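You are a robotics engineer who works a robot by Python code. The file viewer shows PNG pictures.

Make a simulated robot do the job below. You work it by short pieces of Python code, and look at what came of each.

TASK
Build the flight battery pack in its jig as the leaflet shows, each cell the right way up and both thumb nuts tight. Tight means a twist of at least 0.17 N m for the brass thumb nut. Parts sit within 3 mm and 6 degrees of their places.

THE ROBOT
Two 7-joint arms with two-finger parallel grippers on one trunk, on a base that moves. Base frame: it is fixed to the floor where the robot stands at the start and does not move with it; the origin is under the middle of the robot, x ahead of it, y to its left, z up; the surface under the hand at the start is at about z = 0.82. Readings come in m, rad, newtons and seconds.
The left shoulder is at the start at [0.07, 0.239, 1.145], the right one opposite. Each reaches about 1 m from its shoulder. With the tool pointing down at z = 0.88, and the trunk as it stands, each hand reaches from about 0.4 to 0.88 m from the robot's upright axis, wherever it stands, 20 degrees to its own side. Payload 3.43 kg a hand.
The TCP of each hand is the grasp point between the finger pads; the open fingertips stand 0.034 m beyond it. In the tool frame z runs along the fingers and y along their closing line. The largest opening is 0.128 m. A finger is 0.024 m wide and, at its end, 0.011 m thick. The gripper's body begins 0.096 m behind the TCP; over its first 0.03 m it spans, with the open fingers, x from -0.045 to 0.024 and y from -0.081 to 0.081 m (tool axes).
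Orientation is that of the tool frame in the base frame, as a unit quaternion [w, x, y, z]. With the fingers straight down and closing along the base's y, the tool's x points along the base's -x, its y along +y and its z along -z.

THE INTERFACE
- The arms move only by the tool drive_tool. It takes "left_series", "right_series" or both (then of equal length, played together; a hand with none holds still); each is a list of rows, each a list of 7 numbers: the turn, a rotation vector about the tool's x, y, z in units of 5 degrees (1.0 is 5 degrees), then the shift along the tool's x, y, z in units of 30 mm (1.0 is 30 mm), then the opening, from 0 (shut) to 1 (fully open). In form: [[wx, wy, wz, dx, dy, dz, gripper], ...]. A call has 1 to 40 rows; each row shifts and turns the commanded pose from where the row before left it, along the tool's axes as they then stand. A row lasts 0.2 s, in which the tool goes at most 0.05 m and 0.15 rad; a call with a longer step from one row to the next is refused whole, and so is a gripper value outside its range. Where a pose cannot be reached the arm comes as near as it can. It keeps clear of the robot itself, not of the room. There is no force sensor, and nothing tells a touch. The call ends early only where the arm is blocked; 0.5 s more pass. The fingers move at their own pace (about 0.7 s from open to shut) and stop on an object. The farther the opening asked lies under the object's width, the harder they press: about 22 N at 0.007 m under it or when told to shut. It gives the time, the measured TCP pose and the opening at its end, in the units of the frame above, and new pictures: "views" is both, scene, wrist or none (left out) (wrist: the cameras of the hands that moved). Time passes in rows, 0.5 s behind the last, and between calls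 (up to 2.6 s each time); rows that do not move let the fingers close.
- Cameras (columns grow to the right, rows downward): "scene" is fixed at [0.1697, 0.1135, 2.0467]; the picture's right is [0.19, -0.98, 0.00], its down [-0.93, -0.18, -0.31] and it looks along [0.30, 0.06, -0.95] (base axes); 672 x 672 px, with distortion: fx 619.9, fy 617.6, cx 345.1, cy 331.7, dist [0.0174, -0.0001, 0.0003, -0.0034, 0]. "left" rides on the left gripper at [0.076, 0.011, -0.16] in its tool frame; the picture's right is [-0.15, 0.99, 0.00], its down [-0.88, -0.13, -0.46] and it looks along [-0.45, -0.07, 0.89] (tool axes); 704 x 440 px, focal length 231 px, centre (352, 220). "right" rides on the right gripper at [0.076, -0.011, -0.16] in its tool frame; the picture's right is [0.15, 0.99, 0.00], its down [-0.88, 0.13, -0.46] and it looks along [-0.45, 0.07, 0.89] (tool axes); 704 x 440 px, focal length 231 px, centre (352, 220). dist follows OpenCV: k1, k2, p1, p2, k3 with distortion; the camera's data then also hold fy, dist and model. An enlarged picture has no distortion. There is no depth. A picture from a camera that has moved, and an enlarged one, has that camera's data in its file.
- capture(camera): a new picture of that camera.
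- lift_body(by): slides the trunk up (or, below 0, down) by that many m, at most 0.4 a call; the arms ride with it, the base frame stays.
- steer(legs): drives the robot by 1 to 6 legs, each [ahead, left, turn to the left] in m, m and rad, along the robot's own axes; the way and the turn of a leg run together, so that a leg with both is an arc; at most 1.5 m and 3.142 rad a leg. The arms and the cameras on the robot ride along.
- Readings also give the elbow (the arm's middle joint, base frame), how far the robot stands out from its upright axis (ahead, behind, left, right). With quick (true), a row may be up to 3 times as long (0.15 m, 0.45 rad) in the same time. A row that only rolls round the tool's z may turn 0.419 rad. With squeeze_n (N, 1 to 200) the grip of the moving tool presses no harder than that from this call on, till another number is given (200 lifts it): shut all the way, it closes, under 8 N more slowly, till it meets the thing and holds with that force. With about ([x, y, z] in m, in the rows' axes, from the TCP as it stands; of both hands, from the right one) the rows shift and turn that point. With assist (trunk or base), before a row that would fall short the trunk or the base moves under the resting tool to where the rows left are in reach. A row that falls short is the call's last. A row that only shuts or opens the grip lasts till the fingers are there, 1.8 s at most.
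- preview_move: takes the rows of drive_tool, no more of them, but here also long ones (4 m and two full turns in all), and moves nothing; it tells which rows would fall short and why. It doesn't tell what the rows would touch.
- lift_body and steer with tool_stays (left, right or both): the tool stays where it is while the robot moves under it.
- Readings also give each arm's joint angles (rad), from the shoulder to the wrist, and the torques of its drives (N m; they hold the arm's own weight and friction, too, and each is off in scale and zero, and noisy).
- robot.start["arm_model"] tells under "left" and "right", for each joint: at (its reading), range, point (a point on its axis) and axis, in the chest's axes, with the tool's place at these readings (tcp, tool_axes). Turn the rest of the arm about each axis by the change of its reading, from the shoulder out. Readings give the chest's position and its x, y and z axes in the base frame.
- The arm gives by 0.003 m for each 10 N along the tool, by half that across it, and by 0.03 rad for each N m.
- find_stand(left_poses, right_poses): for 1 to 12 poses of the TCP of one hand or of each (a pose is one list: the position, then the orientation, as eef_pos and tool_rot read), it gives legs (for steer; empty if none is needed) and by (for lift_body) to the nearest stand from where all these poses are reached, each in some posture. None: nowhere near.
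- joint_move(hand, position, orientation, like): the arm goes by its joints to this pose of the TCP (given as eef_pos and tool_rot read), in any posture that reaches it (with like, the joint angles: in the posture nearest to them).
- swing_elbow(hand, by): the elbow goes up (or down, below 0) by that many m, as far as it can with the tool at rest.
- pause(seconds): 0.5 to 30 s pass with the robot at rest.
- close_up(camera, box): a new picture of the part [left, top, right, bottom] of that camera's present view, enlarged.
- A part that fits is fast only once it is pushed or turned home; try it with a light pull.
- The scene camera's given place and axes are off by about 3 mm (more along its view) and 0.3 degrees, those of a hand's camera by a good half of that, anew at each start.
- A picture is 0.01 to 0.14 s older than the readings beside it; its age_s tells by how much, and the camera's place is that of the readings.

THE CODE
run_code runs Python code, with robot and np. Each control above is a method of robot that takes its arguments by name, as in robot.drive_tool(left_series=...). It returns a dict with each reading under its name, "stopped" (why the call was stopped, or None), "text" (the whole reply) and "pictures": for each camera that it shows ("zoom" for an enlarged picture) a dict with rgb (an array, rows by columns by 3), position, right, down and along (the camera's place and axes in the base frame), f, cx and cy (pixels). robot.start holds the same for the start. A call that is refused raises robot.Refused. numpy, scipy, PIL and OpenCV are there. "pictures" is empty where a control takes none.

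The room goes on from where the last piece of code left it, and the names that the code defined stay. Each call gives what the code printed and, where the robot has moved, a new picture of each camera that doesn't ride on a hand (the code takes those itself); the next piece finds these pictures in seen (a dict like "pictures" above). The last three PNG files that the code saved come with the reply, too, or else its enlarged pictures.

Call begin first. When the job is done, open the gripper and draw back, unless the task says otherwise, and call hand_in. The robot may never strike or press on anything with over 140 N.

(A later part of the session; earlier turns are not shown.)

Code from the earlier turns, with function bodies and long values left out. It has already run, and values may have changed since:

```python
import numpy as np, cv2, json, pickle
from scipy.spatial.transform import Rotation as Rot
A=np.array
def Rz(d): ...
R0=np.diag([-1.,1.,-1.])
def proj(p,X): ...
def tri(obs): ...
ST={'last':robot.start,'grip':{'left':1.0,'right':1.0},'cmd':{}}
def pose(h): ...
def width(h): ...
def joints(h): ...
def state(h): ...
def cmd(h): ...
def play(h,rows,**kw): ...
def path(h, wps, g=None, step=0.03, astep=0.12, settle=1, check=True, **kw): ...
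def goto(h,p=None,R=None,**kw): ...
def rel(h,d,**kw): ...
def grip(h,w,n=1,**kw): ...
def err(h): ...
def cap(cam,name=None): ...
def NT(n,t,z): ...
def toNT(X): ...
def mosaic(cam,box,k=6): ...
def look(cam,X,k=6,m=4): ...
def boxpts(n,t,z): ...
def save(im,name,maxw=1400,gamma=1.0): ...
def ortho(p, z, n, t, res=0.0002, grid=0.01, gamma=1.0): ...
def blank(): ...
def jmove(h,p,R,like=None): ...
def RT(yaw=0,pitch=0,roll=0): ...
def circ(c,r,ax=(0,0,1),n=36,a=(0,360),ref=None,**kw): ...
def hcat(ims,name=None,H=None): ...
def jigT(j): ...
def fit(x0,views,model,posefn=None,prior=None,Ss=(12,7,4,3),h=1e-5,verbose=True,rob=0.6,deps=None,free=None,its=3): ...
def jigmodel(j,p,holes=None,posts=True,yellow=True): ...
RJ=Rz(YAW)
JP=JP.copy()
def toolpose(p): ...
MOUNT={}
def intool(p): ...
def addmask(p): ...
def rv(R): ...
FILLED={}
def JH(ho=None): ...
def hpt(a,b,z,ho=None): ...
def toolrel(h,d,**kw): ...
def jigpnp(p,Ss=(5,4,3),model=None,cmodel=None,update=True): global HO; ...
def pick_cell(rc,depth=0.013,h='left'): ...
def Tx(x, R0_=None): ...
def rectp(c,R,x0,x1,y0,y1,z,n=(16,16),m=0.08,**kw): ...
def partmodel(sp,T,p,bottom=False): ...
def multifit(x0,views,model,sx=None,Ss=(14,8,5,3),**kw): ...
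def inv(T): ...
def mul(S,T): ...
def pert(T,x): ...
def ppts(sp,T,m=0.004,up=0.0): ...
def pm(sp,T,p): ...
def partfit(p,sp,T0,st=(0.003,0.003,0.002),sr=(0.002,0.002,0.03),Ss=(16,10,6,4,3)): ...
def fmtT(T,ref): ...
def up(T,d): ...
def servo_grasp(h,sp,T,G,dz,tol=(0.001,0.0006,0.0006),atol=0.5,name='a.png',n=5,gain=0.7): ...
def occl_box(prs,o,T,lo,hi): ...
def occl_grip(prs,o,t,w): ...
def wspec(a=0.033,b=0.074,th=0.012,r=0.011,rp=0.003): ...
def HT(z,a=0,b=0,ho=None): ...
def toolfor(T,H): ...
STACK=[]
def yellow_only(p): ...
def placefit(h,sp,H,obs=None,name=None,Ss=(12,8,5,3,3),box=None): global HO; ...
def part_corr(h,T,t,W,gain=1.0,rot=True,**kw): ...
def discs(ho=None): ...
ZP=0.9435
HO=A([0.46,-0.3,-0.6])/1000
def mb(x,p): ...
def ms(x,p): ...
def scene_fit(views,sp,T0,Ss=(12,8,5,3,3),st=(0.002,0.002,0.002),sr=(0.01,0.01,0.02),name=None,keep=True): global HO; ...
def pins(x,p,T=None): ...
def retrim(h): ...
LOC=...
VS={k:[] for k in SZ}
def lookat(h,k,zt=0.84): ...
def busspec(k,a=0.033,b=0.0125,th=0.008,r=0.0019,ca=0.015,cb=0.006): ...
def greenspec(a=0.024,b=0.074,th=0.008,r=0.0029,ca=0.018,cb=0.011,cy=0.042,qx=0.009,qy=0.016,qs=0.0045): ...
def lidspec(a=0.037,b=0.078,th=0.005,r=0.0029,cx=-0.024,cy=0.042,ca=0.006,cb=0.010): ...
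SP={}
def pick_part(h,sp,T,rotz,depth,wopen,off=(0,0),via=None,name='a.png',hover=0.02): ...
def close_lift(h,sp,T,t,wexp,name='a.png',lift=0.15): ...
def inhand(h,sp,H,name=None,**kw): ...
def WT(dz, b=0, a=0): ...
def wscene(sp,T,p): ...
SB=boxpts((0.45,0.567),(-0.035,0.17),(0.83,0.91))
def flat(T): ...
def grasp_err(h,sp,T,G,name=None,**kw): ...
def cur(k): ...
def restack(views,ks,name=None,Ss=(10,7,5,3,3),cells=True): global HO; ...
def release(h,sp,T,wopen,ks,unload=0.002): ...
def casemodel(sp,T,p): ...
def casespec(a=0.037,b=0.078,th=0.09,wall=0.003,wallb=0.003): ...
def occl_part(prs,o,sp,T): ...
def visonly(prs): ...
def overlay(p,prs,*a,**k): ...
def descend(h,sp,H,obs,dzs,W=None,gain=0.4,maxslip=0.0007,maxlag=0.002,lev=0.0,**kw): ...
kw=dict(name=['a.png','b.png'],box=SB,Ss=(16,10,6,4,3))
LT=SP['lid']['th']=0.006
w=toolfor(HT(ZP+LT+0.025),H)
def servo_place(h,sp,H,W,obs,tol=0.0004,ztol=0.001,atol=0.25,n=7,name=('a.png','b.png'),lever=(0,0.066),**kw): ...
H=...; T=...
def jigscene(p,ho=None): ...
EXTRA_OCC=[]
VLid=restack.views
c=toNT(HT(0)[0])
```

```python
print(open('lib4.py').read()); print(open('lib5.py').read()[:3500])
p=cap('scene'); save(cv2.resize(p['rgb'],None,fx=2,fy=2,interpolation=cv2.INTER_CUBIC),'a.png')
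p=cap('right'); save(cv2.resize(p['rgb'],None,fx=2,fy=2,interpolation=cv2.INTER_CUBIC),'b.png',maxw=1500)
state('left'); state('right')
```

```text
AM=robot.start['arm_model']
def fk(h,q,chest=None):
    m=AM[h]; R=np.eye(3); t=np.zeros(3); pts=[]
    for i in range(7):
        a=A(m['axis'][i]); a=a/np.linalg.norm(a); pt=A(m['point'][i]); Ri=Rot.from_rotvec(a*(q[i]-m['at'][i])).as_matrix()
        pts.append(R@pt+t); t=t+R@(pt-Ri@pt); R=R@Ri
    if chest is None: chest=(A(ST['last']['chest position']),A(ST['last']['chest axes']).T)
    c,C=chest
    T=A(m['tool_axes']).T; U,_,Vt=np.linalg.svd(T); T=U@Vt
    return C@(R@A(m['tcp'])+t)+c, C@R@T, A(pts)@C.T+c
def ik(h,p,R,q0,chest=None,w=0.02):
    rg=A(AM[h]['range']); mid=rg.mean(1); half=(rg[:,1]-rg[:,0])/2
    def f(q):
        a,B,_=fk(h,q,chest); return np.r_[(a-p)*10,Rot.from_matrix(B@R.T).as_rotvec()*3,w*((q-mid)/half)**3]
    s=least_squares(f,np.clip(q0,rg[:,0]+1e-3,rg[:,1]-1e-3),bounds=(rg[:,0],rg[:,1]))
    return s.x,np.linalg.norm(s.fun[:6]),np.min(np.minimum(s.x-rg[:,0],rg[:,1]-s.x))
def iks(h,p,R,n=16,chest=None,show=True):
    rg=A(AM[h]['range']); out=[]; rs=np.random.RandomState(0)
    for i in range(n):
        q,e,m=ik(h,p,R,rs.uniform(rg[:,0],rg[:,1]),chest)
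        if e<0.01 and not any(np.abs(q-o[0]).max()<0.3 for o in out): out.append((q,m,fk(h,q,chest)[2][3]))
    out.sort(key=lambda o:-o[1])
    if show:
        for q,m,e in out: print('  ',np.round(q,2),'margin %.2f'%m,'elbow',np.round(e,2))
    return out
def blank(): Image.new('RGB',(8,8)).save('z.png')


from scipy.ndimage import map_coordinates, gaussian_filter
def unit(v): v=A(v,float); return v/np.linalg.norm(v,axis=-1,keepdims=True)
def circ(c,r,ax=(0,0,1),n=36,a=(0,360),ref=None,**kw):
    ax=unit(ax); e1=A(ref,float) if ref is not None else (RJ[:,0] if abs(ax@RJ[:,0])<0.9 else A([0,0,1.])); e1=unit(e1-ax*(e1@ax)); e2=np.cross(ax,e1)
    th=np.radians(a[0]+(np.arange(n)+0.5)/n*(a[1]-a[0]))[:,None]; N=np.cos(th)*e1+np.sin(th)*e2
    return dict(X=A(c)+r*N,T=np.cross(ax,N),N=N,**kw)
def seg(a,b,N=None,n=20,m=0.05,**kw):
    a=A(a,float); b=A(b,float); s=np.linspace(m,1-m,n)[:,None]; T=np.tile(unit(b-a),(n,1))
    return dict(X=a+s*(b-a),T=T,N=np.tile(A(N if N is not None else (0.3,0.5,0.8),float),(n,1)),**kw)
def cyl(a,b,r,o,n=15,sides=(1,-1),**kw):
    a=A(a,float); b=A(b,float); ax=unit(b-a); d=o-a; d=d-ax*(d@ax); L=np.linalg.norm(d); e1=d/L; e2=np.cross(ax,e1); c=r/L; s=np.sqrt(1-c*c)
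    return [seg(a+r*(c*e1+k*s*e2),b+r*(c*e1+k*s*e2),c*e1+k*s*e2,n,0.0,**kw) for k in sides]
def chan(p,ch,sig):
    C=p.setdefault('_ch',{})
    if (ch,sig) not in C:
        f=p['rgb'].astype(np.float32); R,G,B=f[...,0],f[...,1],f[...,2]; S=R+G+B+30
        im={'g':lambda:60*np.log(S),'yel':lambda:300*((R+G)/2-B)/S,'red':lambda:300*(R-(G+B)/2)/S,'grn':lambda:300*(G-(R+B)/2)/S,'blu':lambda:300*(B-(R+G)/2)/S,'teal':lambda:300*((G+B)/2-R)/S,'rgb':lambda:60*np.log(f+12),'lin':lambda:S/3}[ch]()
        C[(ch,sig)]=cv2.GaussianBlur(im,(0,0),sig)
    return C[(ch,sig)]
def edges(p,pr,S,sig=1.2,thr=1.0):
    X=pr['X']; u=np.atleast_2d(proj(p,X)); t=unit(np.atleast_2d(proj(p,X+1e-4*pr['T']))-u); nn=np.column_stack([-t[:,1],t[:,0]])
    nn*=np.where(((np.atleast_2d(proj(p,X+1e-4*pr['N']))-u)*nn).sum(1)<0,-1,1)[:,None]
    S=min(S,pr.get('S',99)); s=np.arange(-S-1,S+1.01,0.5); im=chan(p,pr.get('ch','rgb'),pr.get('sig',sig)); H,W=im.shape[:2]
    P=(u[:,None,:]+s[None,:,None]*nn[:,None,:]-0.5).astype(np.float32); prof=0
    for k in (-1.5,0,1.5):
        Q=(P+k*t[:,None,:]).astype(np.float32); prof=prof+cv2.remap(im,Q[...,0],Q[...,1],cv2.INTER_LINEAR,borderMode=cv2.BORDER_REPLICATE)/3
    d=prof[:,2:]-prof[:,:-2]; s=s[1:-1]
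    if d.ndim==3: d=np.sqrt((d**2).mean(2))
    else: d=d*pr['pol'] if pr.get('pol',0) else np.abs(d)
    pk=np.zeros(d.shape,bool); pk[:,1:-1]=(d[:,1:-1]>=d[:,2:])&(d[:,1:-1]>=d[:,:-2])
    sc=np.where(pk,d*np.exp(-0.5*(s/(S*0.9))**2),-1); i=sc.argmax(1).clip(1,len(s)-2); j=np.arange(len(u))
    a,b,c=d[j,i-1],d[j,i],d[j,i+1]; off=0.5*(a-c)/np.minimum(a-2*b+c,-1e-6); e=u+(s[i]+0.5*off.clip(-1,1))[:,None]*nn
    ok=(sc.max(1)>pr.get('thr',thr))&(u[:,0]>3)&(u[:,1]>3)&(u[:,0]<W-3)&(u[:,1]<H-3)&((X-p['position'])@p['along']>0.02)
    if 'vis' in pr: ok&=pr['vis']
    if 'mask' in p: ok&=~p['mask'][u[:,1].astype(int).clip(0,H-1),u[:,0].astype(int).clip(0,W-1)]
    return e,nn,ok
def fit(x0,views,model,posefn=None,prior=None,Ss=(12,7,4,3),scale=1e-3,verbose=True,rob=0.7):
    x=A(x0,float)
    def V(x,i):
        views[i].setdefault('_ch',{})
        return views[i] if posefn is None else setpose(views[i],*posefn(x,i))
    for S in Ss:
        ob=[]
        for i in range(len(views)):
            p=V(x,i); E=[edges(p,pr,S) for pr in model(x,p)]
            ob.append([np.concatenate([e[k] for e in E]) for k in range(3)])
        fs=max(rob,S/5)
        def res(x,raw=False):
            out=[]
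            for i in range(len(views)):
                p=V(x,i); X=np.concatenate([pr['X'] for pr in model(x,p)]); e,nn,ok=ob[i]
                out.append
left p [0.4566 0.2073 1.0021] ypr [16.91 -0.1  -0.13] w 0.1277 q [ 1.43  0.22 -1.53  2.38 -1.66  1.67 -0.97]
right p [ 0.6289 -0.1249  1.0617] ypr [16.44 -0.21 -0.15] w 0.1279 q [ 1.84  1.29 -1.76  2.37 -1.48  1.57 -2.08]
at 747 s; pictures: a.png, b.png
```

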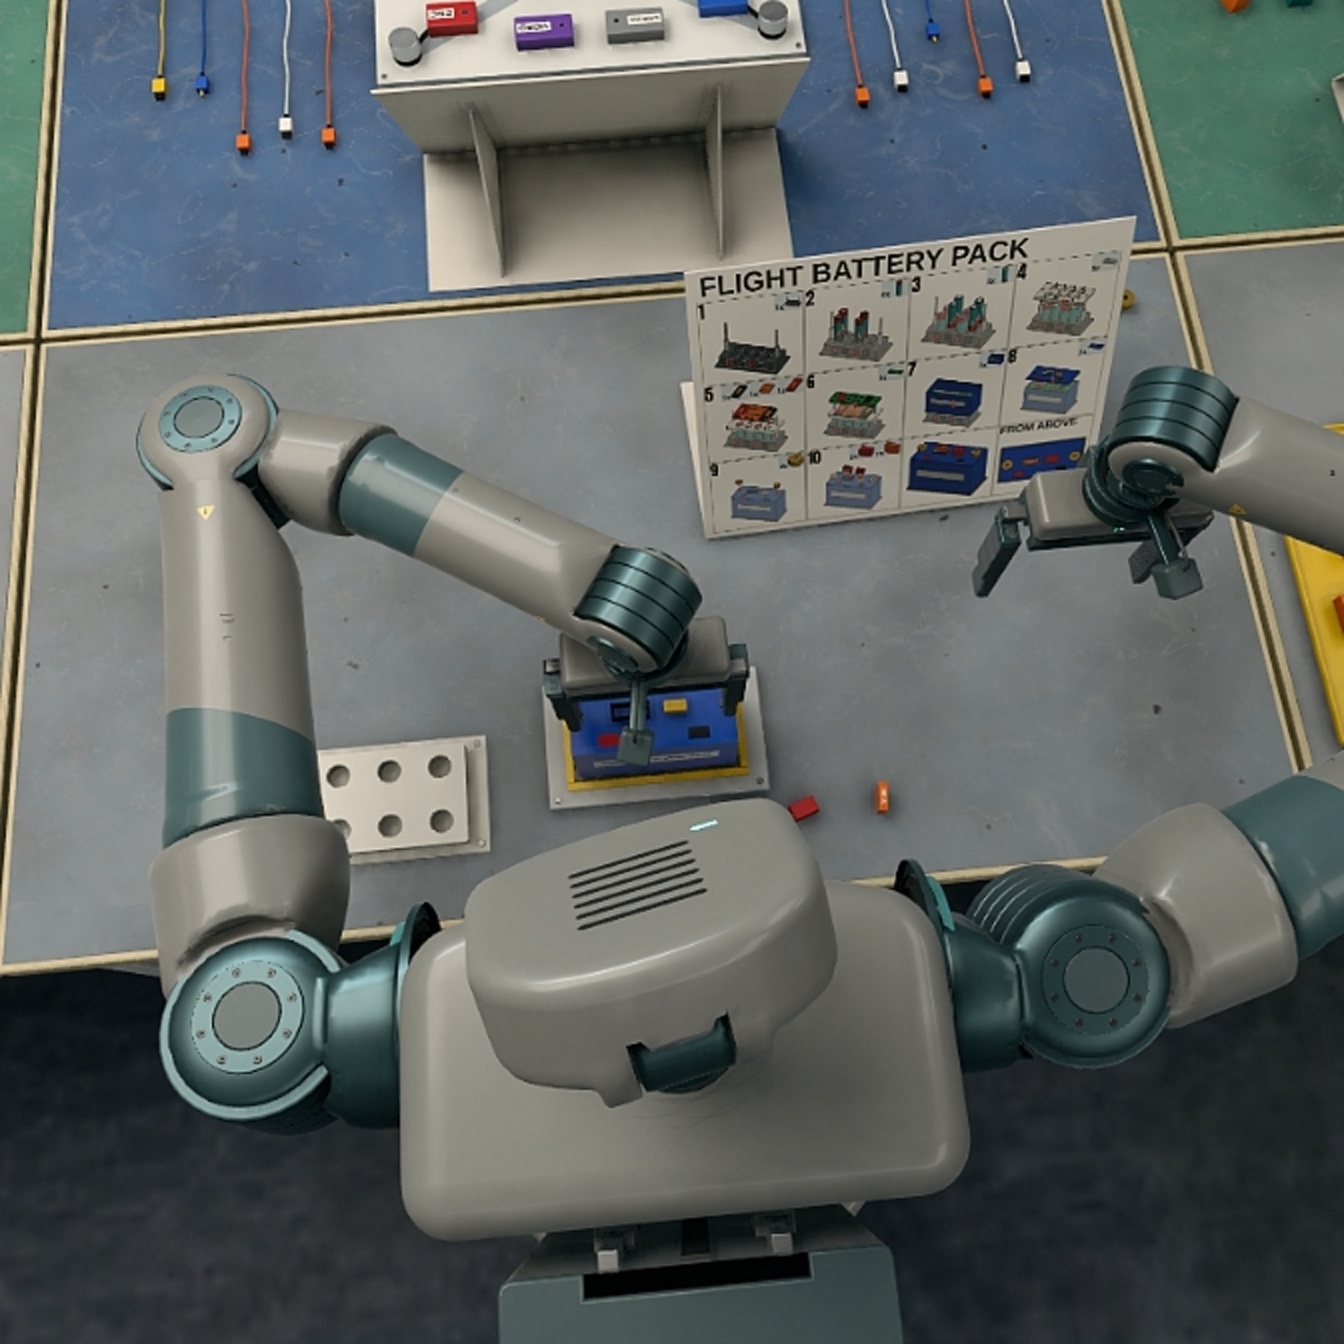

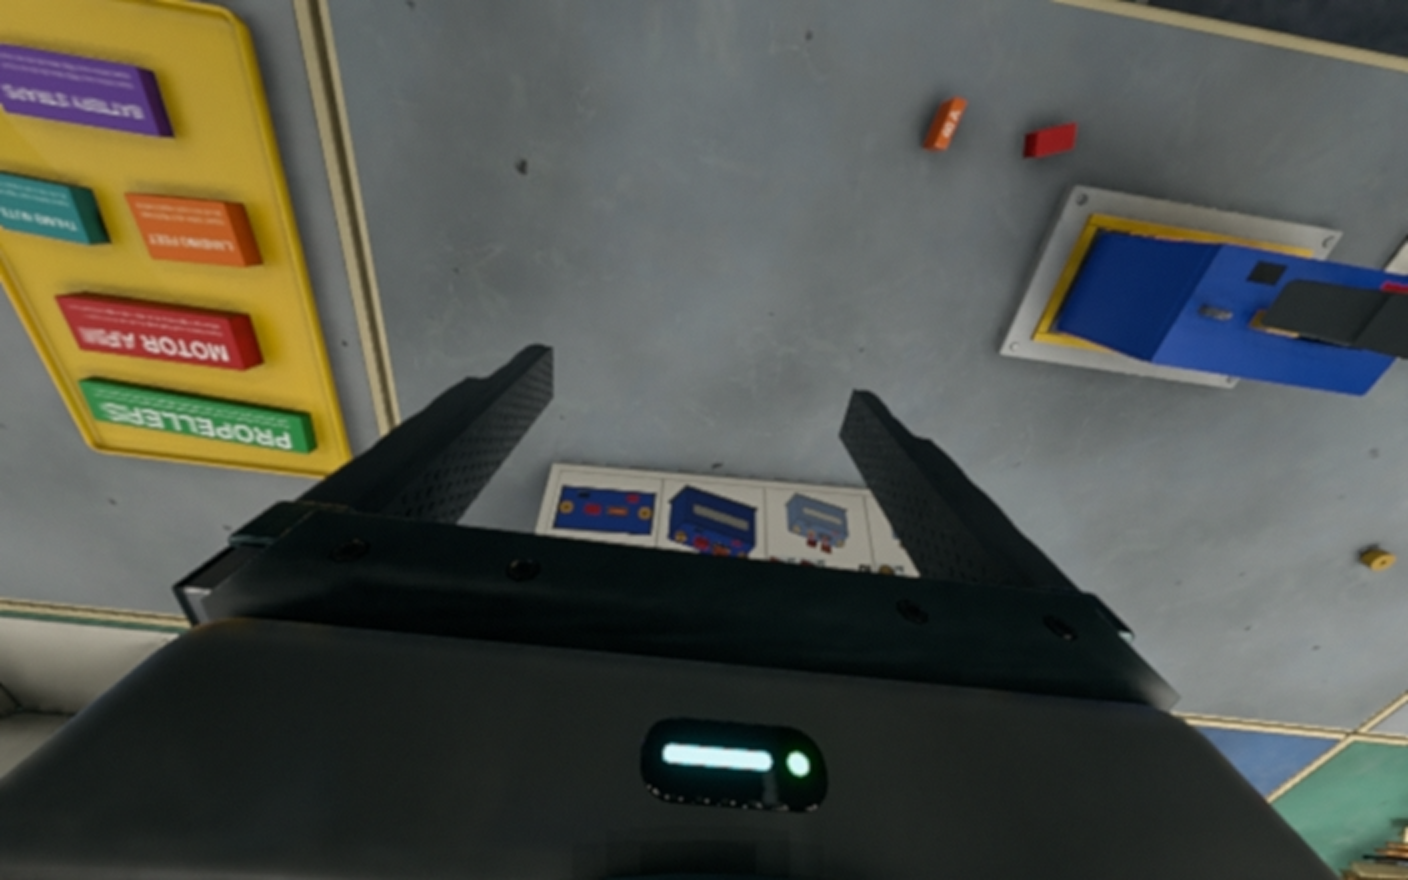

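```python
p=mosaic('scene',[348,205,550,270]); save(p,'a.png',maxw=1500)
ims=[]
for v in VS['nut1']:
    u=proj(v,NT(*LOC['nut1'],0.828)); x,y=u.astype(int); c=v['rgb'][max(0,y-110):y+110,max(0,x-110):x+110]
    ims.append(cv2.resize(c,None,fx=2.2,fy=2.2,interpolation=cv2.INTER_CUBIC)); print(toNT(v['position']))
hcat(ims,'b.png'); blank()
print(LOC)
import inspect
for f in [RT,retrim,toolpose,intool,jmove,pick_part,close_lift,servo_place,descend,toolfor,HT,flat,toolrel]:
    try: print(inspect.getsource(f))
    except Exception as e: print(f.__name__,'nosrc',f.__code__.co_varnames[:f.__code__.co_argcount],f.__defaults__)
```

```text
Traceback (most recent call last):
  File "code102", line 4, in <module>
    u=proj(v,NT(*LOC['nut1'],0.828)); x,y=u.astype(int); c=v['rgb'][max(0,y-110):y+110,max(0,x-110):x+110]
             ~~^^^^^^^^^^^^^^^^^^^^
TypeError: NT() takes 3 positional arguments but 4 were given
at 747 s; pictures: a.png
```

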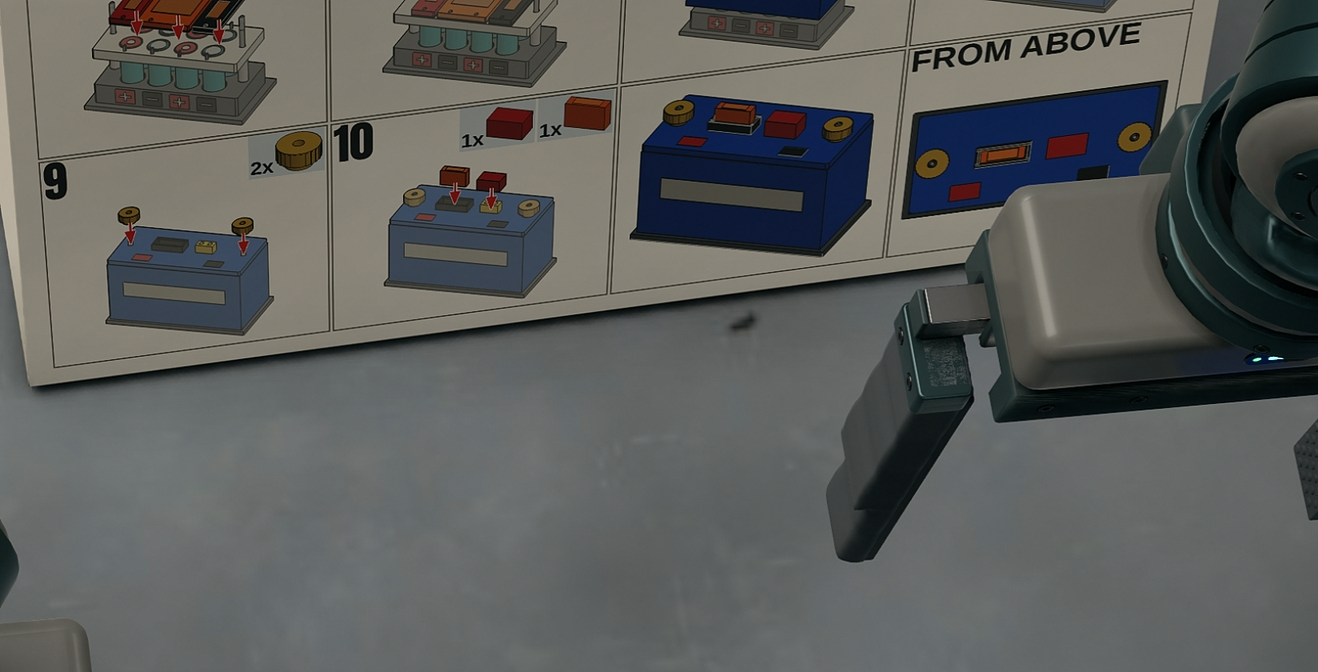

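```python
print(LOC)
ims=[]
for v in VS['nut1']:
    u=proj(v,NT(*LOC['nut1'][:2],0.828)); x,y=u.astype(int); c=v['rgb'][max(0,y-110):y+110,max(0,x-110):x+110]
    ims.append(cv2.resize(c,None,fx=2.2,fy=2.2,interpolation=cv2.INTER_CUBIC)); print(toNT(v['position']))
hcat(ims,'b.png'); blank()
import inspect
print(ST['last']['text'])
```

```text
{'lid': array([0.8945, 0.1321, 0.828 ]), 'red': array([0.9085, 0.2549, 0.828 ]), 'orange': array([0.7405, 0.3858, 0.828 ]), 'black': array([0.6137, 0.4175, 0.828 ]), 'green': array([0.6982, 0.2063, 0.828 ]), 'nut1': array([0.7333, 0.4674, 0.828 ]), 'nut2': array([ 0.9692, -0.5116,  0.828 ]), 'cap': array([ 0.4212, -0.0741,  0.828 ]), 'fuse': array([ 0.4238, -0.1529,  0.828 ])}
[0.5833 0.5105 1.11  ]
[0.6932 0.4686 1.111 ]
[0.692  0.3506 1.1104]
clock: 746.6
left_eef_pos: [0.4566, 0.2073, 1.0021]
left_tool_rot: [0.001, -0.147, 0.989, -0.001]
left_gripper_width: 0.1277
left_joint angles: [1.433, 0.222, -1.534, 2.384, -1.665, 1.672, -0.972]
left_joint torques: [21.92, -0.23, 9.6, 0.52, 0.05, -0.1, 0.08]
left_elbow: [0.5185, 0.5395, 1.2074]
right_eef_pos: [0.6289, -0.1249, 1.0617]
right_tool_rot: [0.002, -0.143, 0.99, -0.001]
right_gripper_width: 0.1279
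right_joint angles: [1.84, 1.29, -1.759, 2.368, -1.48, 1.567, -2.077]
right_joint torques: [14.27, -4.69, 7.53, 0.18, -0.07, -0.03, 0.12]
right_elbow: [0.517, -0.4435, 1.2978]
left joints allow a turn about the tool's z of: [1.92, -4.014]
trunk travel left (down, up): [-0.746, 0.194]
robot x, y, heading: [0.1291, 0.1127, 0.285]
stands out: [0.573, 0.299, 0.374, 0.717]
chest position: [0.1376, 0.1115, 1.2651]
chest axes: [[0.9607, 0.2774, -0.0033], [-0.2774, 0.9607, 0.0016], [0.0036, -0.0006, 1.0]]
at 747 s; pictures: b.png, z.png
```

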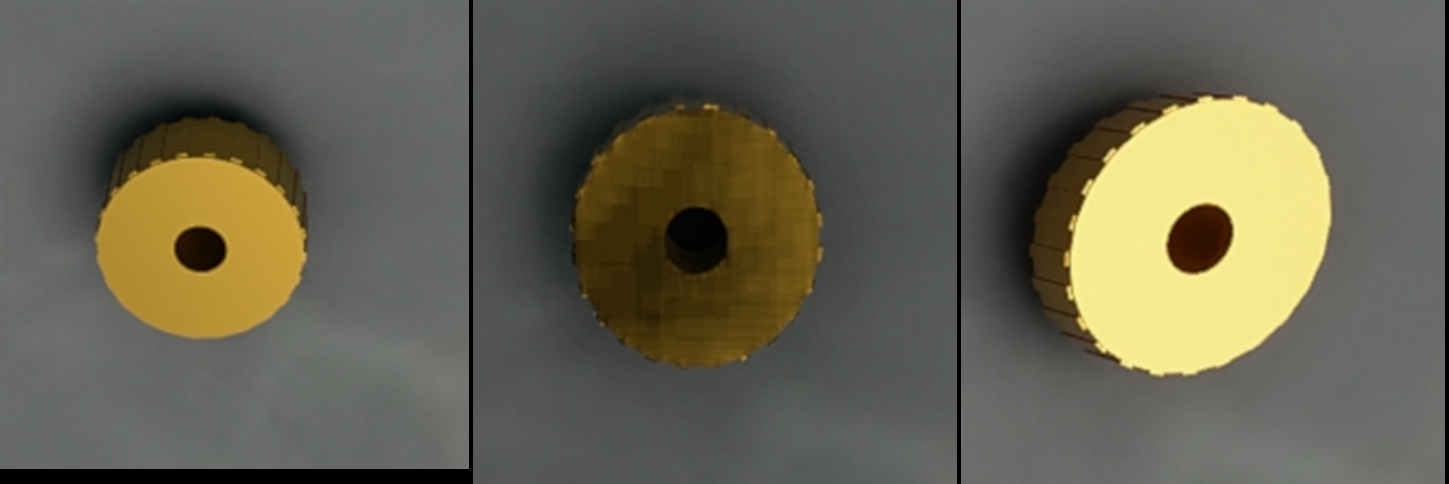

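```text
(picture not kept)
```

```python
def nutm(x,p):
    c=NT(*x[:3]); o=p['position']; out=[]
    out.append(circ(c,x[4],n=24,ch='lin',pol=1,thr=3))
    out.append(circ(c,x[3],n=24,a=(100,260),ref=o-c,ch='yel',pol=-1,thr=3))
    d=circ(c,x[3],n=24,a=(-80,80),ref=o-c,ch='lin',pol=-1,thr=3); out.append(d)
    d=circ(c-A([0,0,x[5]]),x[3],n=16,a=(-60,60),ref=o-c,ch='yel',pol=-1,thr=2); d['vis']=np.full(16,np.linalg.norm((o-c)[:2])>0.08); out.append(d)
    return out
V=VS['nut1']
X,r=tri([(v,proj(v,NT(*LOC['nut1']))+ (A(d)/2.2-110)) for v,d in zip(V,[(201,249),(696-473,240),(1200-961,238)])]); print(toNT(X),r)
x=multifit([*toNT(X),0.0107,0.0027,0.009],V,nutm,Ss=(6,4,3,3))
hcat([overlay(v,nutm(x,v),k=3,m=20) for v in fit.views],'a.png'); xn1=x
```

```text
[0.7319 0.4648 0.8328] [0.0014 0.001  0.0005]
fit n/med|r|: 88/0.21 70/0.36 88/0.33
x [732.28 465.04 833.52  11.04   2.77   9.55] 
sd [0.5  0.39 1.31 0.06 0.04 0.23] max view shift 0.51
at 747 s; pictures: a.png
```

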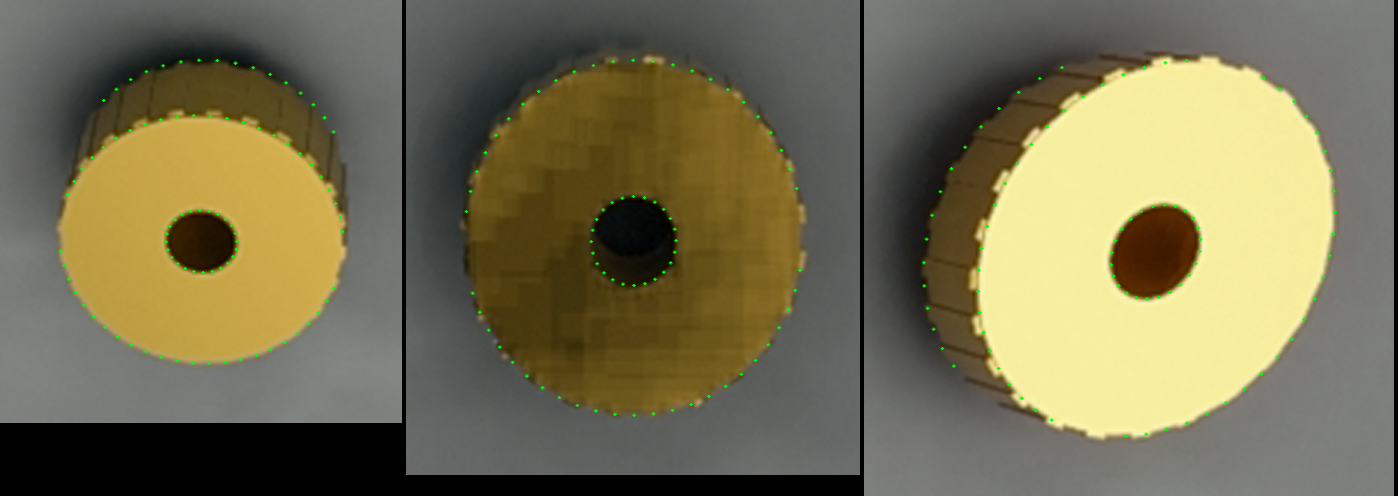

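```python
def nutfn(sp,T,p):
    c,R=T; o=p['position']; ax=R[:,2]; out=[]; r=sp['r']
    out.append(circ(c,sp['rh'],ax,n=24,ref=o-c,ch='lin',pol=1,thr=2))
    out.append(circ(c,r,ax,n=30,a=(95,265),ref=o-c,ch='yel',pol=-1,thr=3))
    out.append(circ(c,r,ax,n=24,a=(-80,80),ref=o-c,ch='lin',pol=-1,thr=3))
    out.append(circ(c-ax*sp['kh'],r+0.0001,ax,n=16,a=(-55,55),ref=o-c,ch='yel',pol=-1,thr=2))
    return out
NUT=dict(a=0.012,b=0.012,th=0.014,r=0.011,rh=0.00277,kh=0.0096,fn=nutfn)
TN1=(NT(*xn1[:3]),RJ.copy())
h='left'
grip(h,0.04); retrim(h)
path(h,[(NT(0.60,0.30,1.03),RT(0)),(NT(xn1[0],xn1[1],0.96),RT(0))],settle=2); retrim(h); state(h)
goto(h,NT(xn1[0],xn1[1],0.885),RT(0),settle=2,step=0.015)
G=(A([0,0,0.025]),R0.copy())
TN1,t,w=grasp_err(h,NUT,TN1,G,'a.png',sr=(0.002,0.002,0.001))
cap(h,'b.png'); blank()
```

```text
left p [0.5704 0.6564 0.9583] ypr [16.91  0.15 -0.21] w 0.0407 q [ 1.35  1.08 -1.47  1.82 -1.69  1.51 -2.4 ]
Traceback (most recent call last):
  File "code105", line 15, in <module>
    TN1,t,w=grasp_err(h,NUT,TN1,G,'a.png',sr=(0.002,0.002,0.001))
            ~~~~~~~~~^^^^^^^^^^^^^^^^^^^^^^^^^^^^^^^^^^^^^^^^^^^^
  File "code73", line 5, in grasp_err
    p=addmask(look(h,ppts(sp,T,up=sp.get('up',0)))); T=flat(partfit(p,sp,flat(T),sr=(0.0005,0.0005,0.03),**kw)); t=toolpose(p); w=mul(T,G)
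                                                            ~~~~~~~^^^^^^^^^^^^^^^^^^^^^^^^^^^^^^^^^^^^^^^^^^^
TypeError: partfit() got multiple values for keyword argument 'sr'
at 753 s; pictures: scene, 4063_zoom.png
```

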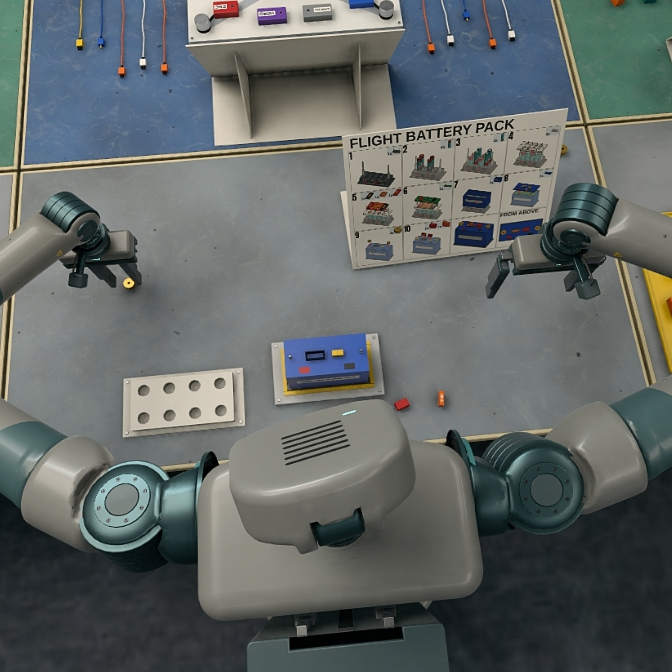

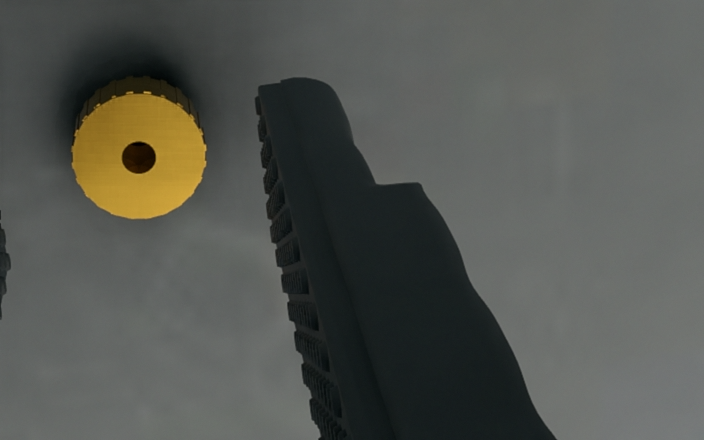

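```python
def roll(h,deg,step=0.3,settle=1,dz=0.0,**kw):
    # + = anticlockwise from above; dz = change of height
    p,R=cmd(h); n=int(np.ceil(abs(np.radians(deg))/step-1e-9)); g=float(ST['grip'][h])
    rows=[[0,0,-deg/n/5.0,0,0,-dz/n/0.03,g]]*n+[[0,0,0,0,0,0,g]]*settle
    t=robot.preview_move(**{h+'_series':rows[:40]})['text']
    if 'every row is in reach' not in t: raise RuntimeError('preview: '+t)
    ST['cmd'][h]=(p-R[:,2]*dz,R@Rz(-deg)); r=play(h,rows,**kw)
    if r['stopped']: raise RuntimeError('stopped: '+str(r['stopped']))
    return r
def nutlook(h,T,name=None):
    p=addmask(look(h,ppts(NUT,T))); T2=partfit(p,NUT,T,sr=(0.002,0.002,0.001)); t=toolpose(p); H=mul(inv(t),T2)
    if name: overlay(p,pm(NUT,T2,p),name,k=2)
    return T2,H,p
h='left'; rec=[]
for k in range(6):
    T,H,p=nutlook(h,TN1,'a.png'); rec.append((joints(h),pose(h),H,T))
    print(np.round(joints(h),3),'nut in tool',np.round(H[0]*1000,2),'world',np.round(toNT(T[0])*1000,2),'err',np.round(toNT(err(h)[0]),1),'fit %.2f'%partfit.med)
    if k<5: roll(h,55,settle=2)
blank()
```

```text
[ 1.265  1.059 -1.536  1.777 -1.766  1.372 -2.395] nut in tool [-3.27  0.55 50.29] world [732.83 464.75 834.85] err [-2.9 -0.1 -0.2] fit 0.22
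[ 1.225  1.056 -1.485  1.768 -1.78   1.393 -1.45 ] nut in tool [-1.41 -2.76 48.04] world [732.58 464.94 836.12] err [-2.   0.2 -0.3] fit 0.36
[ 1.204  1.059 -1.447  1.772 -1.784  1.408 -0.492] nut in tool [ 1.13 -3.43 48.87] world [732.73 465.69 834.57] err [-1.9  0.4 -0.2] fit 0.34
[ 1.148  1.054 -1.37   1.772 -1.801  1.445  0.464] nut in tool [ 3.06 -1.62 51.74] world [732.71 466.12 832.56] err [-2.   0.5 -0.5] fit 0.34
[ 1.105  1.049 -1.312  1.773 -1.822  1.464  1.415] nut in tool [ 2.09  0.89 52.64] world [732.85 466.6  831.36] err [-1.7 -0.1 -0.3] fit 0.42
[ 1.066  1.044 -1.257  1.772 -1.838  1.487  2.368] nut in tool [-0.7   1.8  52.19] world [732.91 464.56 831.54] err [-2.2  0.8 -1.2] fit 0.45
at 761 s; pictures: scene, a.png, z.png
```

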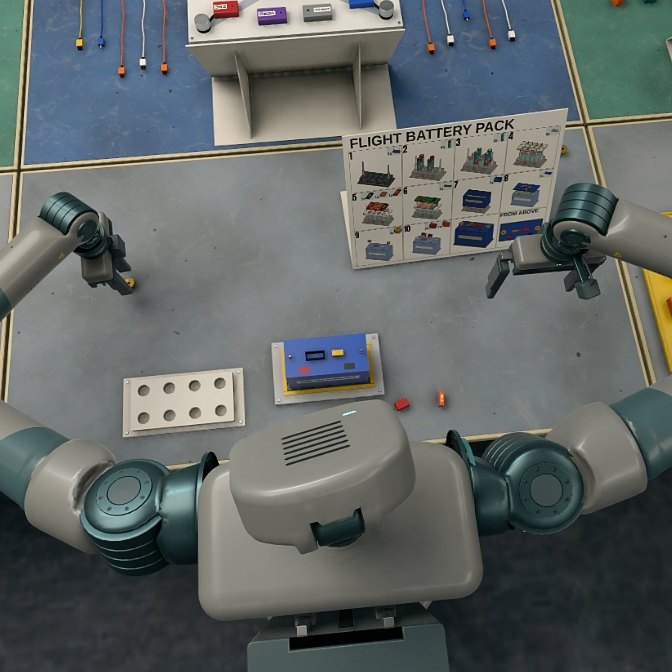

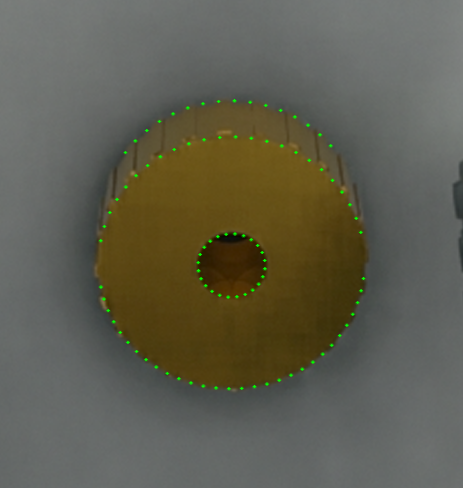

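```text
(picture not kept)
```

```python
def atz(h,X,z):
    o=MOUNT[h][0]; return o+(X-o)*(z-o[2])/(X[2]-o[2])
def axisfit(h,rec,ztop):
    P=A([atz(h,r[2][0],r[1][0][2]-ztop) for r in rec]); Rs=[r[1][1] for r in rec]; Ps=A([r[1][0] for r in rec])
    for use in (0,1):
        M=[];b=[]
        for X,R,p in zip(P,Rs,Ps):
            R2=R[:2,:2]; M.append(np.c_[R2,np.eye(2)]); b.append(R2@X[:2]+use*(p[:2]-Ps[0,:2]))
        M=np.vstack(M); b=np.concatenate(b); x=np.linalg.lstsq(M,b,rcond=None)[0]
        print('readings used' if use else 'TCP fixed','axis',np.round(x[:2]*1000,2),'res',np.round((M@x-b)*1000,2))
    print(np.round(P*1000,2))
axisfit('left',rec,0.8335); print(MOUNT['left'][0],MOUNT['right'][0])
```

```text
TCP fixed axis [-0.2  -0.56] res [-0.13 -0.58 -0.17 -0.06  0.17 -0.   -0.61  0.31  0.07 -0.06  0.66  0.38]
readings used axis [ 0.04 -0.67] res [ 0.29 -0.11 -0.33 -0.28  0.2  -0.29 -0.47  0.16 -0.38  0.43  0.69  0.09]
[[-3.64  0.5  51.3 ]
 [-2.58 -2.96 51.2 ]
 [ 0.26 -3.58 51.3 ]
 [ 3.31 -1.58 51.  ]
 [ 2.58  0.95 51.2 ]
 [-0.02  1.87 50.3 ]]
[ 0.0756  0.0103 -0.1601] [ 0.0735 -0.0107 -0.1561]
at 761 s; pictures: none, as the robot has not moved
```

```python
AX={'left':A([-0.0001,-0.0006]),'right':A([0.0,-0.0002])}
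ZN=0.8335
def nut_servo(h,T,zt,tol=0.0004,n=6,name='a.png'):
    # zt: wanted depth of the nut's top in the tool frame
    for i in range(n):
        T2,H,p=nutlook(h,T,name); zz=pose(h)[0][2]-ZN; X=atz(h,H[0],zz); e=X-A([*AX[h],zt])
        print('nut-wanted (tool)',np.round(e*1000,2),'size depth %.1f'%(H[0][2]*1000),'fit %.2f'%partfit.med,'err',np.round(toNT(err(h)[0]),1),np.round(err(h)[1],2))
        assert partfit.med<0.8
        if np.abs(e[:2]).max()<tol and abs(e[2])<0.0006: return X
        if i<n-1: toolrel(h,e*(0.95 if np.abs(e).max()>0.002 else 0.6),step=0.008,settle=2)
    print('not converged'); return X
h='left'
roll(h,-165,settle=2); grip(h,0.034)
X=nut_servo(h,TN1,0.040,tol=0.001)
X=nut_servo(h,TN1,0.0252,tol=0.0003)
state(h); blank()
```

```text
nut-wanted (tool) [ 0.83 -3.3  10.2 ] size depth 48.7 fit 0.35 err [-3.9 -0.9 -1.3] [0.05 0.36 0.27]
nut-wanted (tool) [ 0.3  -0.13  1.5 ] size depth 39.3 fit 0.31 err [-3.3  0.7 -0.3] [0.05 0.36 0.27]
nut-wanted (tool) [-0.35 -0.39  1.4 ] size depth 39.2 fit 0.32 err [-3.8  0.4  0.5] [0.05 0.36 0.27]
nut-wanted (tool) [-0.06 -0.4  -0.2 ] size depth 38.3 fit 0.38 err [-2.9 -0.1 -0.3] [0.05 0.36 0.27]
nut-wanted (tool) [-0.06 -0.39 14.6 ] size depth 38.3 fit 0.40 err [-2.9 -0.1 -0.3] [0.05 0.36 0.27]
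nut-wanted (tool) [-0.59  0.36  1.1 ] size depth 24.1 fit 0.32 err [-3.4 -0.9  0.1] [0.05 0.36 0.27]
nut-wanted (tool) [-0.34  0.34 -0.1 ] size depth 23.2 fit 0.33 err [-3.3  0.5 -0.4] [0.05 0.36 0.27]
nut-wanted (tool) [-0.41  0.26 -0.2 ] size depth 23.2 fit 0.37 err [-3.1  0.1 -0.6] [0.05 0.36 0.27]
nut-wanted (tool) [0.33 0.62 0.5 ] size depth 23.2 fit 0.32 err [-0.7  0.4 -0. ] [-0.05  0.41  0.27]
nut-wanted (tool) [ 0.23  0.27 -1.  ] size depth 23.3 fit 0.37 err [-2.2  0.2 -1.2] [0.05 0.36 0.27]
not converged
left p [0.5685 0.6565 0.8577] ypr [126.92  -0.26   0.26] w 0.0345 q [ 1.18  1.04 -1.47  1.73 -1.81  1.37 -0.5 ]
at 770 s; pictures: scene, a.png, z.png
```

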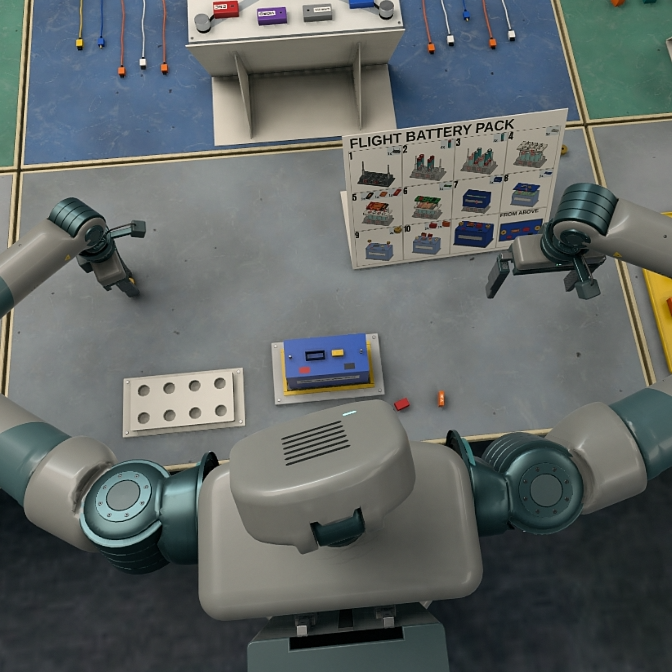

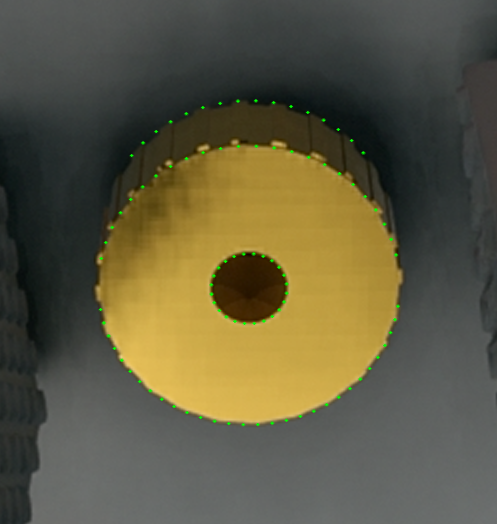

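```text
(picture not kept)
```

```python
h='left'
grip(h,0,n=2); print('w',width(h)); assert 0.017<width(h)<0.025
rel(h,[0,0,0.02],step=0.006,settle=2)
def nut_inhand(h,z=0.0248,name=None):
    H0=(A([*AX[h],z]),R0.copy()); p=addmask(look(h,ppts(NUT,mul(pose(h),H0),m=0.012))); t=intool(p)
    H=partfit(t,NUT,H0,st=(0.002,0.002,0.002),sr=(0.002,0.002,0.001))
    print('in hand',np.round(H[0]*1000,2),'at z',np.round(atz(h,H[0],z)*1000,2),'fit %.2f/%d'%(partfit.med,partfit.n),'w',width(h))
    if name: overlay(t,pm(NUT,H,t),name,k=2,m=90)
    return H,t
H,t=nut_inhand(h,name='a.png'); blank()
```

```text
w 0.0209
in hand [-0.35 -0.62 24.66] at z [-0.4  -0.63 24.8 ] fit 0.34/71 w 0.0209
at 772 s; pictures: scene, a.png, z.png
```

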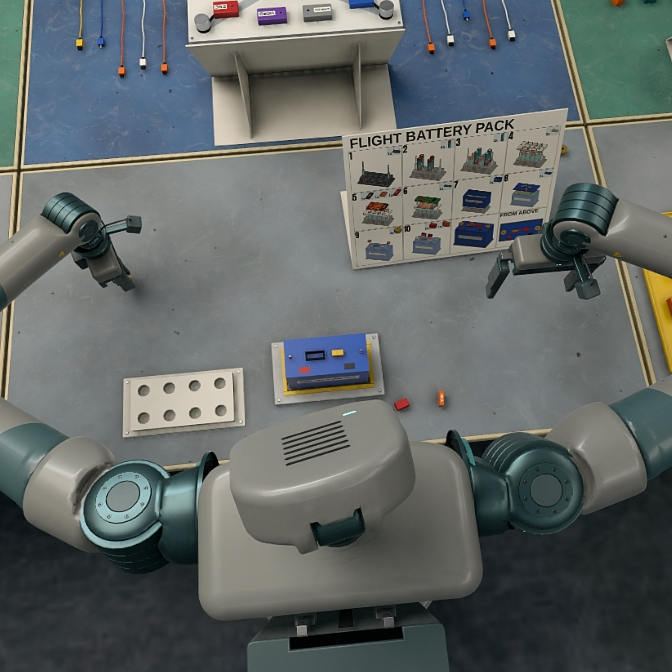

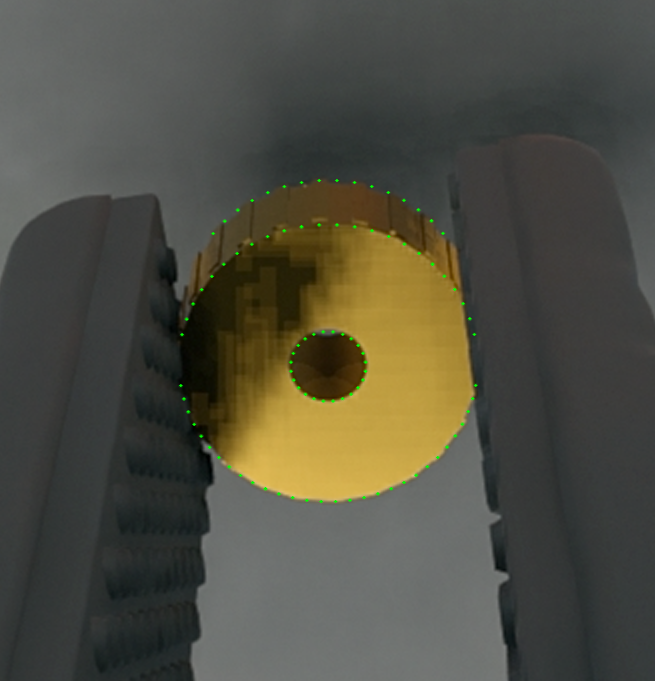

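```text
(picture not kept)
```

```python
HN={'left':(A([-0.00037,-0.00062,0.0247]),R0.copy())}
h='left'
rel(h,[0,0,0.14]); retrim(h)
P=hpt(0,0.066,1.02)
path(h,[(P,RT(0))],settle=2); retrim(h); state(h)
grip('right',0.02); retrim('right')
path('right',[(NT(0.585,-0.12,1.03),RT(0,0,45)),(NT(0.585,-0.07,0.97),RT(0,0,45))],settle=2); state('right')
goto(h,hpt(0,0.066,1.0),RT(0),settle=2)
q=look('right',boxpts((0.47,0.55),(0.08,0.16),(0.92,0.99))); save(q,'a.png',gamma=0.8)
p=look('left',SB); save(p,'b.png',gamma=0.8); blank()
print(SB.shape,toNT(SB).min(0),toNT(SB).max(0))
```

```text
left p [0.4492 0.2753 1.0245] ypr [16.68 -0.11 -0.02] w 0.0209 q [ 1.44  0.4  -1.44  2.48 -1.59  1.71 -1.07]
right p [0.5829 0.0998 0.9704] ypr [16.25 -0.12 44.88] w 0.0198 q [ 1.43  1.08 -1.82  2.3  -1.5   0.62 -2.11]
(8, 3) [ 0.45  -0.035  0.83 ] [0.567 0.17  0.91 ]
at 783 s; pictures: scene, a.png, b.png, z.png
```

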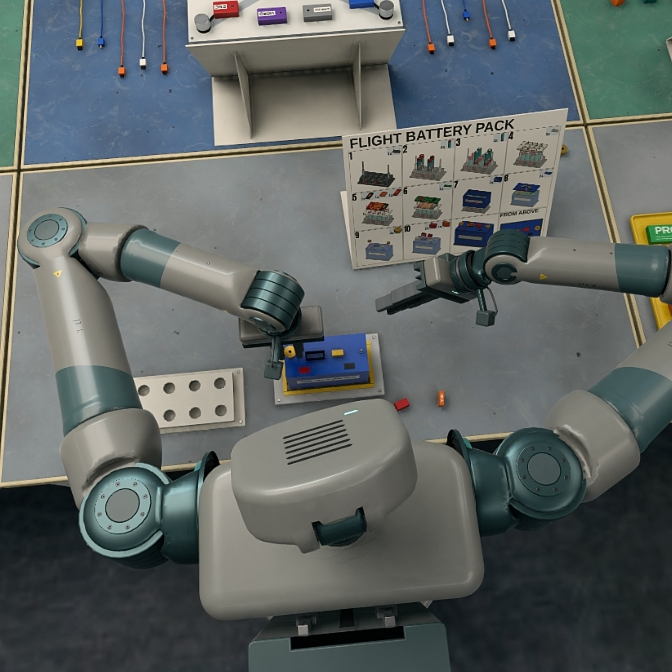

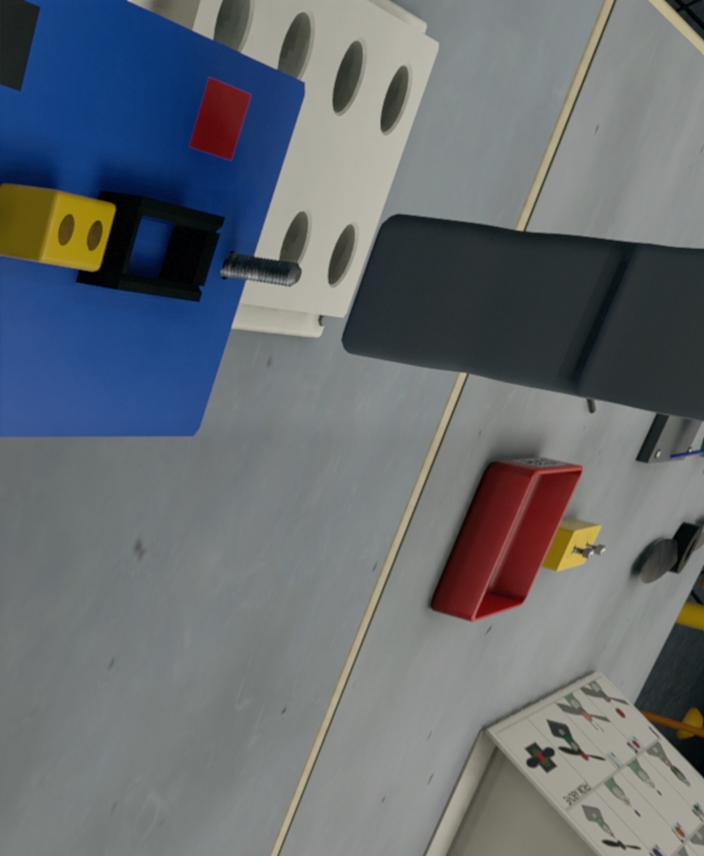

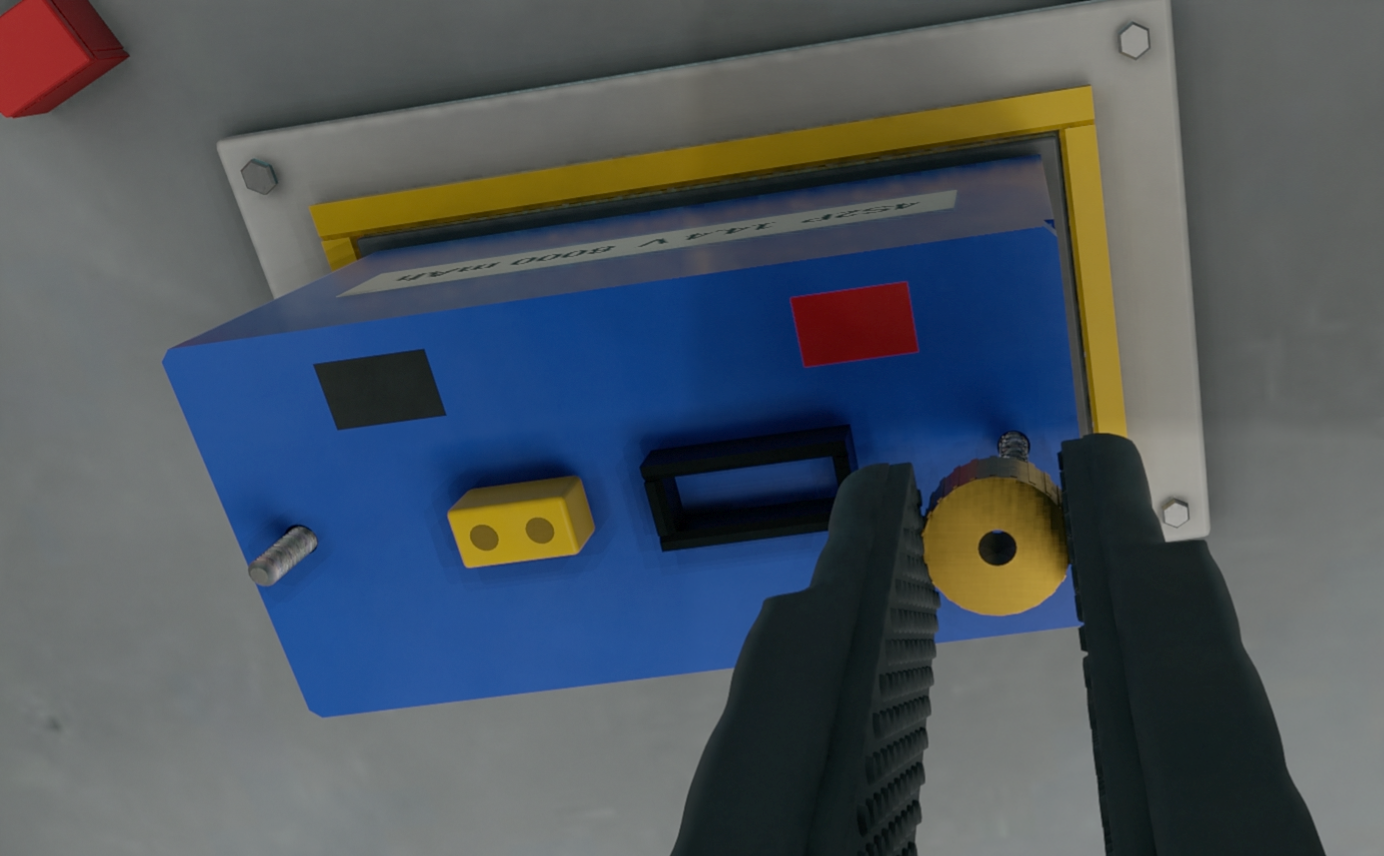

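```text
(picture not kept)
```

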